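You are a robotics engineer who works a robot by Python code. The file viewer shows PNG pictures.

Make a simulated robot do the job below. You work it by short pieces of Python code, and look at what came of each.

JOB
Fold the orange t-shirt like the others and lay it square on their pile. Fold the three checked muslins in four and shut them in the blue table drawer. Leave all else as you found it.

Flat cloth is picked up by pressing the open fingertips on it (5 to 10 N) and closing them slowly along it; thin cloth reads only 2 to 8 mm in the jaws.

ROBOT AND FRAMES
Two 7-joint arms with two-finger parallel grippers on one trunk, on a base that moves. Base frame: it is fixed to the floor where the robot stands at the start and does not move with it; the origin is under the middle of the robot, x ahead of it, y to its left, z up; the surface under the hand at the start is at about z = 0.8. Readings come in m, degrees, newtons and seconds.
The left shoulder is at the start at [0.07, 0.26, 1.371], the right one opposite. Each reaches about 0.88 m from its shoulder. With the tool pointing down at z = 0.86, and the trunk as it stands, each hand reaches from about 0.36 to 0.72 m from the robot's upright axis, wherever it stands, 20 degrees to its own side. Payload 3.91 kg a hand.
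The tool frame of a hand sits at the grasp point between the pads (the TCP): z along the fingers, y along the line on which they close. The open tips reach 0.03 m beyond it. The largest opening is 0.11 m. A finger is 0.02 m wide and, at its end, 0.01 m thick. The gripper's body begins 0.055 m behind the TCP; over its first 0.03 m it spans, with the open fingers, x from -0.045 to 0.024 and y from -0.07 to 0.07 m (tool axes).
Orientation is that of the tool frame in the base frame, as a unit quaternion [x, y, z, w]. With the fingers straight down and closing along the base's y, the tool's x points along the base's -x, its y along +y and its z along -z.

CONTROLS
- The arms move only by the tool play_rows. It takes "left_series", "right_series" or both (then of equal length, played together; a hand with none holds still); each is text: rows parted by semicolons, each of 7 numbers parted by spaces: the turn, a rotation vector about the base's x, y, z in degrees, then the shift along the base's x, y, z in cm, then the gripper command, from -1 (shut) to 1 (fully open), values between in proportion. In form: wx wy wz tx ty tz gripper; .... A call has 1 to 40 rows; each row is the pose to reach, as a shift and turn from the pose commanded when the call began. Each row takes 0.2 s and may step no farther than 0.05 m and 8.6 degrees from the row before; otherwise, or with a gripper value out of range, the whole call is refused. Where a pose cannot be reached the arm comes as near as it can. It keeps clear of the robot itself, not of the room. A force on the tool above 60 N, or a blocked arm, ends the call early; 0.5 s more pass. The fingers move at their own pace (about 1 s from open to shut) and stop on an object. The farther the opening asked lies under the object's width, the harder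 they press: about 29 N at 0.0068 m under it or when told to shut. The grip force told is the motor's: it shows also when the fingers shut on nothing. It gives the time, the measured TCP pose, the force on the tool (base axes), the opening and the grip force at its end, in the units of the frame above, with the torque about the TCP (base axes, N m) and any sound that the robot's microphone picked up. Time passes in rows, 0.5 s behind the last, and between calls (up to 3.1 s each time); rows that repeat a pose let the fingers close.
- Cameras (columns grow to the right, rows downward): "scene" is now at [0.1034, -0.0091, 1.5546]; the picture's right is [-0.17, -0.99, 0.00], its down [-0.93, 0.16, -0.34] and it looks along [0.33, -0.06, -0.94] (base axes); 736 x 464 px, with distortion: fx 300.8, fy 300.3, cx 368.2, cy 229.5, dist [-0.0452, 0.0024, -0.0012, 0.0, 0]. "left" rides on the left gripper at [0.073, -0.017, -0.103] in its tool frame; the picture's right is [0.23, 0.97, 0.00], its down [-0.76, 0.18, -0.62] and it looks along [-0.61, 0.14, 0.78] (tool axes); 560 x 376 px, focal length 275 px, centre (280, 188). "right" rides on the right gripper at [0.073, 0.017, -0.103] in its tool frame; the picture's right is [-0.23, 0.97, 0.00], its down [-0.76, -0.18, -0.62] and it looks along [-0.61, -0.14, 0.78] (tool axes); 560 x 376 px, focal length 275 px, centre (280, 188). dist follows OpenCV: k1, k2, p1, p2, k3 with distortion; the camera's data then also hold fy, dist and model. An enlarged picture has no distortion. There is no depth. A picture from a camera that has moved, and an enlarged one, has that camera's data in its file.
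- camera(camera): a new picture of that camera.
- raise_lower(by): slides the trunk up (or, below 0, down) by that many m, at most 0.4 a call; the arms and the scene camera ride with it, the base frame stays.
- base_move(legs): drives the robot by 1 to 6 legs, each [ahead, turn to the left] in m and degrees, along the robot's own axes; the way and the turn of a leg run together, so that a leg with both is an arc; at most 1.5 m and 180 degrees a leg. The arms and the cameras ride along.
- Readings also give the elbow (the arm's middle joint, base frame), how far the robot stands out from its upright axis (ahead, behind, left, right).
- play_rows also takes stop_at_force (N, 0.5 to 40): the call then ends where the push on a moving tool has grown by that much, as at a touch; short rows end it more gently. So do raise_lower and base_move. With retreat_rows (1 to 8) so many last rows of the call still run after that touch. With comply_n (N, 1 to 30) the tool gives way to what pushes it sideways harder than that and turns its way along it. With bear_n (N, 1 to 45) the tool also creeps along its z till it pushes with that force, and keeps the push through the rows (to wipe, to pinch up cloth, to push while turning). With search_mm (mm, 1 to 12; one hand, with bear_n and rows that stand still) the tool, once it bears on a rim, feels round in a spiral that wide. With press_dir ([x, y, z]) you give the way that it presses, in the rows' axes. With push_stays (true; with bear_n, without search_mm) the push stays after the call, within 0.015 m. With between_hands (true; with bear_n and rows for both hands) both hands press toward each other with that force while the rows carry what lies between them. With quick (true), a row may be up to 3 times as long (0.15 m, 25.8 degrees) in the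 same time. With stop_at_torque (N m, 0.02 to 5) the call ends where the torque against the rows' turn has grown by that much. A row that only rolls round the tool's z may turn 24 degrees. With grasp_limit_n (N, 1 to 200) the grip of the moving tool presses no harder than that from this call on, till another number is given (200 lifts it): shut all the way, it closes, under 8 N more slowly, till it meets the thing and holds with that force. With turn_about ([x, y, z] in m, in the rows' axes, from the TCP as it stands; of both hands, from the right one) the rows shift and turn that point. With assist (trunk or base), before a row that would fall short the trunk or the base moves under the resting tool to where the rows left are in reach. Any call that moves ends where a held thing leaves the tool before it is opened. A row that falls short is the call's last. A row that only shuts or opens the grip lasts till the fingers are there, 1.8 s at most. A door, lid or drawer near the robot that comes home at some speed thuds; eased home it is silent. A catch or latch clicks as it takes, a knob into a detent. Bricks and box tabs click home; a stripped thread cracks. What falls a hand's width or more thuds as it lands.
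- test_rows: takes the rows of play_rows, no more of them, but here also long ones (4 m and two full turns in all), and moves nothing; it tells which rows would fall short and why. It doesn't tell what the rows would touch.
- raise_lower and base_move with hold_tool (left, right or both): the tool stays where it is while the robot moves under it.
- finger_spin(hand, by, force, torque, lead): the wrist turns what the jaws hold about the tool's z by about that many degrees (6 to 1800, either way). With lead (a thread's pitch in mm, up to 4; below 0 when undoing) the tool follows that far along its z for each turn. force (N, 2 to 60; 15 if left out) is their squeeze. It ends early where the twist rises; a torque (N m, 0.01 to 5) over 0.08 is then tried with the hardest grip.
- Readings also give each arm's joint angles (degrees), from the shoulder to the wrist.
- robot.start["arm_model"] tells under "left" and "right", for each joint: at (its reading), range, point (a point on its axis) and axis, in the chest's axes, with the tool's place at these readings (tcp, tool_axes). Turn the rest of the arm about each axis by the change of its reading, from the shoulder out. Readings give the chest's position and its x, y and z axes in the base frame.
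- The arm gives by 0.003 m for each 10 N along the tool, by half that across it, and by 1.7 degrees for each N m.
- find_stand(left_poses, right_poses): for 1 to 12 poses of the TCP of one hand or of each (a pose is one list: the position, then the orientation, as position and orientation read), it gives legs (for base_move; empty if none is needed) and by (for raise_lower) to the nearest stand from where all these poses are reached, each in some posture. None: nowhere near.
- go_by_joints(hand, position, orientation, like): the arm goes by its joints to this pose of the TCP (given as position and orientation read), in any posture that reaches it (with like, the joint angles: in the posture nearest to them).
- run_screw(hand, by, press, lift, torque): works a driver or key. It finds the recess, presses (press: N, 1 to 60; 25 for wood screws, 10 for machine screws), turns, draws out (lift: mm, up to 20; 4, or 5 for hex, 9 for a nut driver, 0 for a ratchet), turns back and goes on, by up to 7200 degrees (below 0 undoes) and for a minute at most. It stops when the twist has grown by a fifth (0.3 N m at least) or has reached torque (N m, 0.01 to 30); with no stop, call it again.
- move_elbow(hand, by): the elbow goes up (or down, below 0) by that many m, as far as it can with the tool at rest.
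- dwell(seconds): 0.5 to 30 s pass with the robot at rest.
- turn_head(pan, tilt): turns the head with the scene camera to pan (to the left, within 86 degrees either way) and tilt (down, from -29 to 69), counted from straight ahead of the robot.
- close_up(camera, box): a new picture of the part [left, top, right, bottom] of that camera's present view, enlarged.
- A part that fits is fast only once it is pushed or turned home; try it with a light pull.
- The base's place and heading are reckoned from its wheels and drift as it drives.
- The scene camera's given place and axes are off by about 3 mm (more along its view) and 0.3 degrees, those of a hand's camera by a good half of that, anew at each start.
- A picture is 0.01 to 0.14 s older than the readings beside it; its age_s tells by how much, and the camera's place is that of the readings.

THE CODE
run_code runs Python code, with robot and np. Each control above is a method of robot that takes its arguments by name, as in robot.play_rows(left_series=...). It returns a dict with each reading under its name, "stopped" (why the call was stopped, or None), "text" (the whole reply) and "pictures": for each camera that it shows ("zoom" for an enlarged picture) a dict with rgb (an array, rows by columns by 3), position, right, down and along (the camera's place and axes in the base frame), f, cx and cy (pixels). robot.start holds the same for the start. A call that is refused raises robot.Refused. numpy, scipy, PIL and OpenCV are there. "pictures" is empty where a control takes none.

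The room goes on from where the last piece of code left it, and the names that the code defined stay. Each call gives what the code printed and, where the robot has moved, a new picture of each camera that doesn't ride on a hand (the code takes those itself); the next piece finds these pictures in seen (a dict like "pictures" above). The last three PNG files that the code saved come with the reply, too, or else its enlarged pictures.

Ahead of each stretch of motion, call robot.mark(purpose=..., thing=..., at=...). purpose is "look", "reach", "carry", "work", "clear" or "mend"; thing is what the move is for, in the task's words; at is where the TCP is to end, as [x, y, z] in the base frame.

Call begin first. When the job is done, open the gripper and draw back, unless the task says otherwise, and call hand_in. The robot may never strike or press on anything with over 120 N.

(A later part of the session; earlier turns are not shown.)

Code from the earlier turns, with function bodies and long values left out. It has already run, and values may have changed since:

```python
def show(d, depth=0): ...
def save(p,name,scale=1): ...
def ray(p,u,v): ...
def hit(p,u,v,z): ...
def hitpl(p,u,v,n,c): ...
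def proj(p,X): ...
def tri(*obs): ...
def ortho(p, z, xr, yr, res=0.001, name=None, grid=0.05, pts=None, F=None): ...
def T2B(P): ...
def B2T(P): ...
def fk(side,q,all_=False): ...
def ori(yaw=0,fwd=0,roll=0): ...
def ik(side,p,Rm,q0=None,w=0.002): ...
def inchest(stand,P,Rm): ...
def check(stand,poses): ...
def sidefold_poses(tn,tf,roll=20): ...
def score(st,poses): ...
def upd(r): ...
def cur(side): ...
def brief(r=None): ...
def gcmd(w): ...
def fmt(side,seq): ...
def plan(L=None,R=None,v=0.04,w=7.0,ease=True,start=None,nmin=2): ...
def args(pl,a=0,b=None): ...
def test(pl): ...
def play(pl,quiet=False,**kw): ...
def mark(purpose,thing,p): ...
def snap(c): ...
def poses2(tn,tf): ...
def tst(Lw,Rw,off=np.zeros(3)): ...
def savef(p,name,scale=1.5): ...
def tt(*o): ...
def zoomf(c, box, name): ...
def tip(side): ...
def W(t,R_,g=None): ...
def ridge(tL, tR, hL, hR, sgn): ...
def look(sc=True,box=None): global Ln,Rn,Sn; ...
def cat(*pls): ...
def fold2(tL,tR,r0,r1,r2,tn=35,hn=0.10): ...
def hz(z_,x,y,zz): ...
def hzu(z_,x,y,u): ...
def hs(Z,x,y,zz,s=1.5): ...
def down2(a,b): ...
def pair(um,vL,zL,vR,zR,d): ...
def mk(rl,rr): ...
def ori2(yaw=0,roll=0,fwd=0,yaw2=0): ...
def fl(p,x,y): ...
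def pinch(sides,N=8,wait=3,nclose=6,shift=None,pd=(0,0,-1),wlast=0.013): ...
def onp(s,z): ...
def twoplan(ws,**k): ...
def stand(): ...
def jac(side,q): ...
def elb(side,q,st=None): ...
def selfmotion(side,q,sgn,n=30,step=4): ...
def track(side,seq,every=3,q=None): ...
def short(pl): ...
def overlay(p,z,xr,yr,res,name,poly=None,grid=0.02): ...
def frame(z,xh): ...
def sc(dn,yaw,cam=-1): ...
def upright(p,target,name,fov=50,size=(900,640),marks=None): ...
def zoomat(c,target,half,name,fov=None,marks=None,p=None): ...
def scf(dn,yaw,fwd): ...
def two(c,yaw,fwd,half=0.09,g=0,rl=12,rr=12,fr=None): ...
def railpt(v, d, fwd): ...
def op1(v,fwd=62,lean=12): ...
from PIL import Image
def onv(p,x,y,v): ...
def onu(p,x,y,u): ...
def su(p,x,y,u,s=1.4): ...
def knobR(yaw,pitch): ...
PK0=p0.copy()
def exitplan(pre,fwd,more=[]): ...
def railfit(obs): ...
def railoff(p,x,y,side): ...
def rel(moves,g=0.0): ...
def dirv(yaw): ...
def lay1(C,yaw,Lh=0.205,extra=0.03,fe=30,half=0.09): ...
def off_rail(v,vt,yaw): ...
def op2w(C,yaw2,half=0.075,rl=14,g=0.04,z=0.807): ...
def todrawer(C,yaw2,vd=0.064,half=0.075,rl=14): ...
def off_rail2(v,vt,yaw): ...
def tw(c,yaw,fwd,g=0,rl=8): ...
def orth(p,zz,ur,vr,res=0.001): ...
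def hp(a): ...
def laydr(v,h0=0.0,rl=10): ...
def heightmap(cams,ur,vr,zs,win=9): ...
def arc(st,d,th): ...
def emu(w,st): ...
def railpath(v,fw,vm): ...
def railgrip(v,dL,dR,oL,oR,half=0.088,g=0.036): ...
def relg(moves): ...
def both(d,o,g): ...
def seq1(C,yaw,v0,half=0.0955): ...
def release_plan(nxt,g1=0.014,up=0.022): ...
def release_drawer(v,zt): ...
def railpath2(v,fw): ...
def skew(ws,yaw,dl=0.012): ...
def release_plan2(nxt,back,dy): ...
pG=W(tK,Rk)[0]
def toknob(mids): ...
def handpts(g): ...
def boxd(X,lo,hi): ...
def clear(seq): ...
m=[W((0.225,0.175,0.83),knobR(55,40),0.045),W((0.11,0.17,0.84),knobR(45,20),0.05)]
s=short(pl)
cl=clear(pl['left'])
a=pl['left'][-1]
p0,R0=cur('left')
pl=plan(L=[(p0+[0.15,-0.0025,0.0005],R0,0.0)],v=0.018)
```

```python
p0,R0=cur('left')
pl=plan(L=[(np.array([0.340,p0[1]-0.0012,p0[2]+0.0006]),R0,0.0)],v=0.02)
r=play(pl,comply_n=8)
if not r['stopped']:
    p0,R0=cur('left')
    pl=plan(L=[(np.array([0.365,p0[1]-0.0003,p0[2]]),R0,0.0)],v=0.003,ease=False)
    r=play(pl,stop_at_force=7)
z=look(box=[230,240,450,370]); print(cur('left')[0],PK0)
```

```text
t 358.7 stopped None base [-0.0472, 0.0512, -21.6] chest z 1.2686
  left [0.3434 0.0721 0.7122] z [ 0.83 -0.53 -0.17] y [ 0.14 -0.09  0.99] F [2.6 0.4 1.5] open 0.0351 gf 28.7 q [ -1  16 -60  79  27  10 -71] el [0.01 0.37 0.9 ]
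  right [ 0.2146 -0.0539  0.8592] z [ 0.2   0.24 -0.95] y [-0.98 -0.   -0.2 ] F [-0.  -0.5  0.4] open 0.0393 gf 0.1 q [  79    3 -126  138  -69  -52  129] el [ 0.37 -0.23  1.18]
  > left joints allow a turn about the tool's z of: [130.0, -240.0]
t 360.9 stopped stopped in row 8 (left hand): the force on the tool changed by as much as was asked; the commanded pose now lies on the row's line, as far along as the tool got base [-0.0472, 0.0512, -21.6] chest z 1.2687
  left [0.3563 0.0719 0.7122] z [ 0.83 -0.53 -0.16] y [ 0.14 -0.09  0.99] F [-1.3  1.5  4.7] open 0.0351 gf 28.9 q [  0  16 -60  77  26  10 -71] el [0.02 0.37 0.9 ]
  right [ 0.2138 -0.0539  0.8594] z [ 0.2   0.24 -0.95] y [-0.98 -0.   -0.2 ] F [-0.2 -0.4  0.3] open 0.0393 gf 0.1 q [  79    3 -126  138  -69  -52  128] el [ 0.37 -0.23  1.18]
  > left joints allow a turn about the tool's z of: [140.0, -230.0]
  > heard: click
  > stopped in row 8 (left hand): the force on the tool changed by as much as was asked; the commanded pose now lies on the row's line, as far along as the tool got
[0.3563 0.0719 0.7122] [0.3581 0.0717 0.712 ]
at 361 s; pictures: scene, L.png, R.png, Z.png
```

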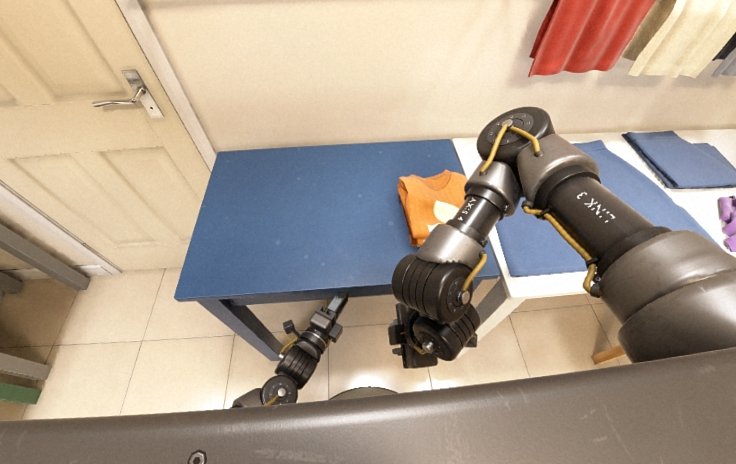

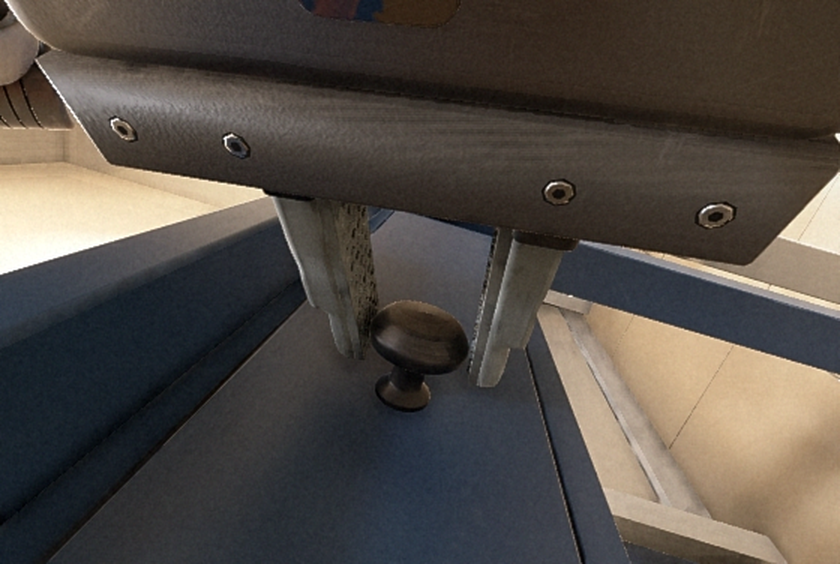

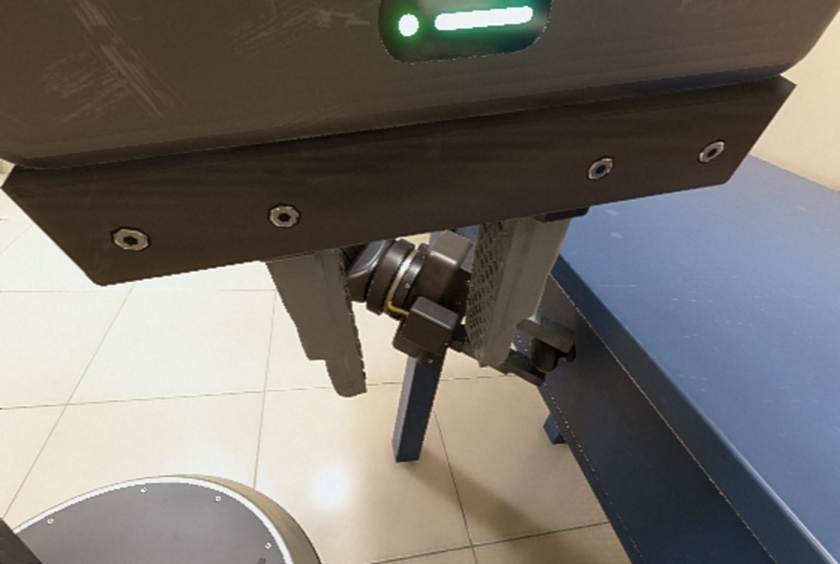

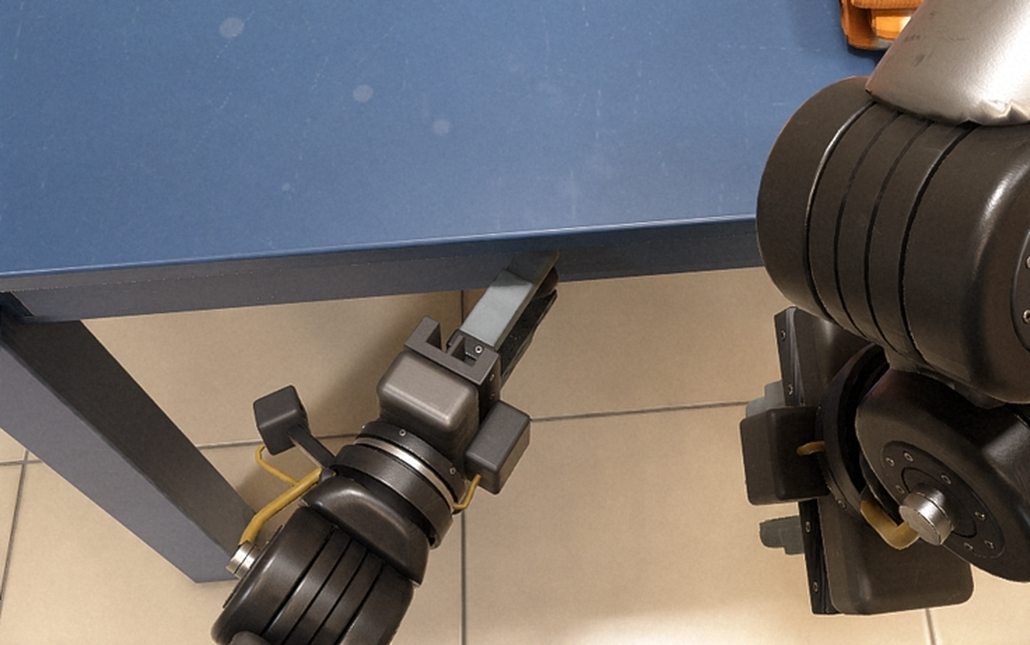

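```python
p0,R0=cur('left'); pR,RR=cur('right')
a={'left':[(p0,R0,0.06)],'right':[(pR,RR,0.04)]}
RF=ori2(90,30,12,0)
b=plan(L=[(p0-0.05*R0[:,2],R0,0.06),(np.array([0.20,0.20,0.75]),knobR(35,20),0.07)],R=[(pR+[0,-0.03,-0.01],RR,0.05),(np.array([0.18,-0.20,0.79]),RF,0.07)],start={k:a[k][-1] for k in a},v=0.035)
pl=cat(a,b); s=short(pl); print(s,len(pl['left']))
if s=='OK':
    mark('clear','blue table drawer',b['left'][-1][0])
    r=play(pl); z=look(box=[340,140,540,280])
    Image.fromarray(Sn['rgb']).resize((1472,928),Image.LANCZOS).save('S.png')
```

```text
OK 9
t 365.1 stopped None base [-0.0472, 0.0512, -21.6] chest z 1.2686
  left [0.2003 0.1999 0.7496] z [ 0.77 -0.54 -0.35] y [ 0.29 -0.2   0.94] F [0.1 0.7 0.7] open 0.0692 gf 0.0 q [-19  42 -60 108  30   2 -74] el [-0.08  0.52  0.98]
  right [ 0.1803 -0.2001  0.7898] z [ 0.18  0.5  -0.85] y [-0.98 -0.   -0.21] F [-0.1 -0.6  0.2] open 0.0712 gf 0.0 q [  35   64 -100  130  -12  -32   18] el [ 0.11 -0.56  1.11]
  > left joints allow a turn about the tool's z of: [100.0, -260.0]
  > right joints allow a turn about the tool's z of: [150.0, -190.0]
at 365 s; pictures: scene, R.png, Z.png, S.png
```

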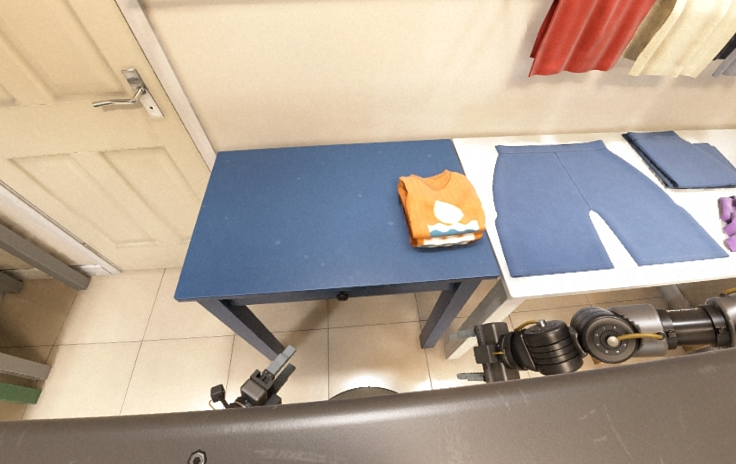

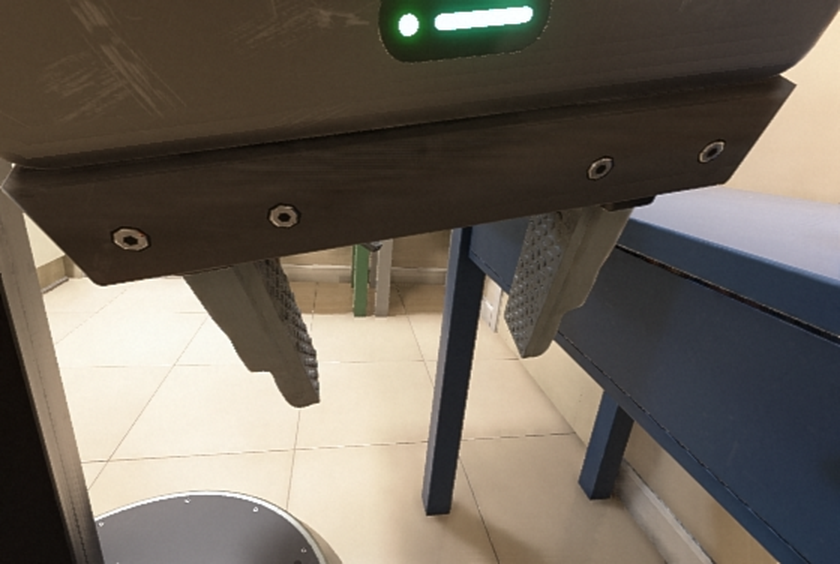

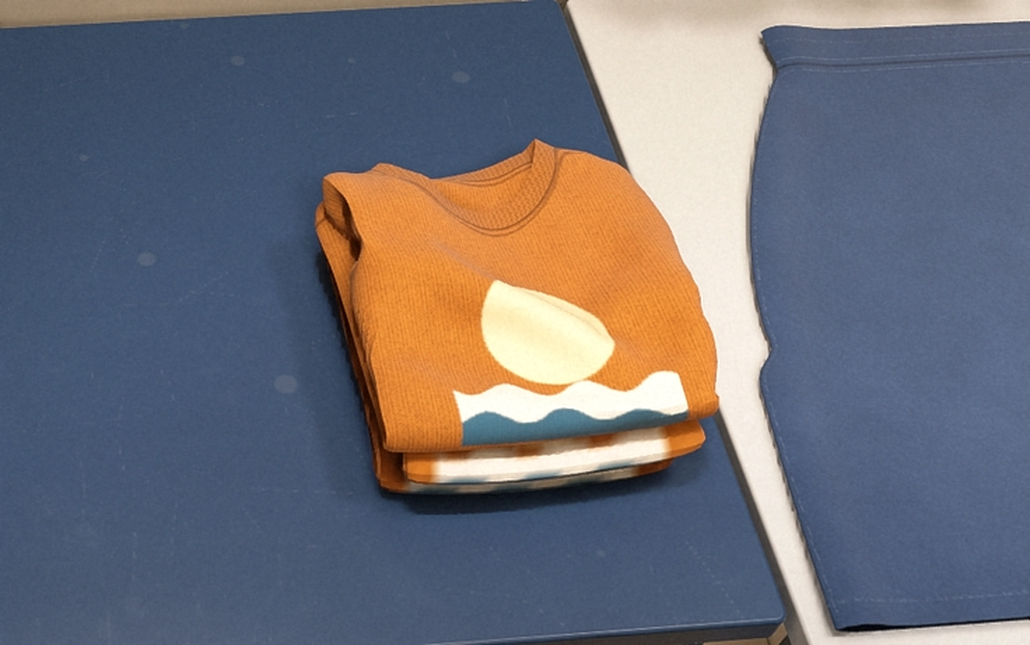

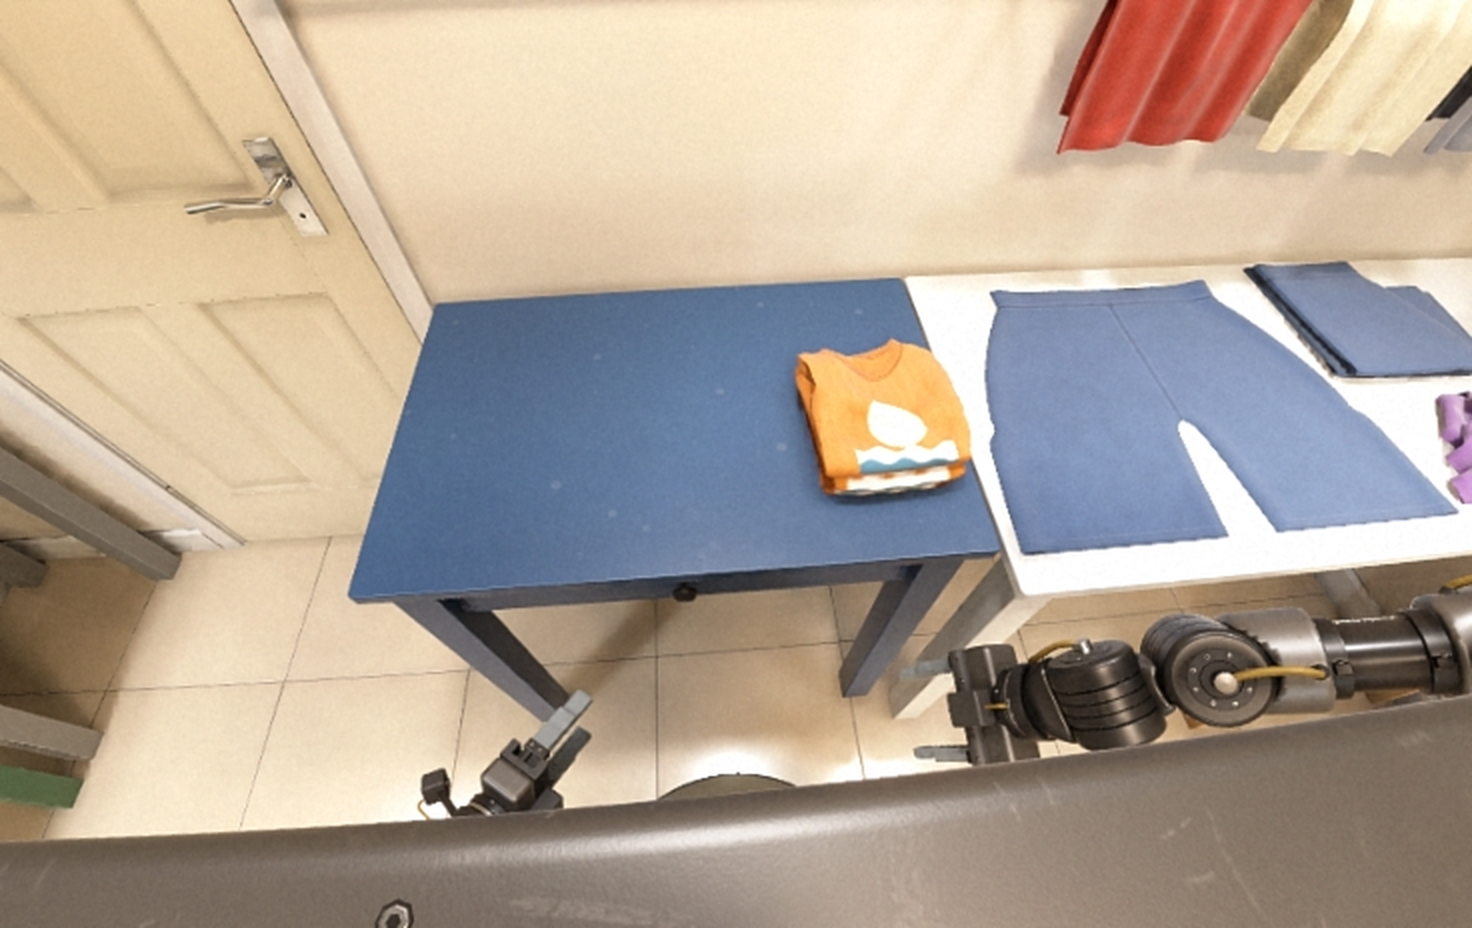

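Request:
hand_in()

```text
Handed in.
```

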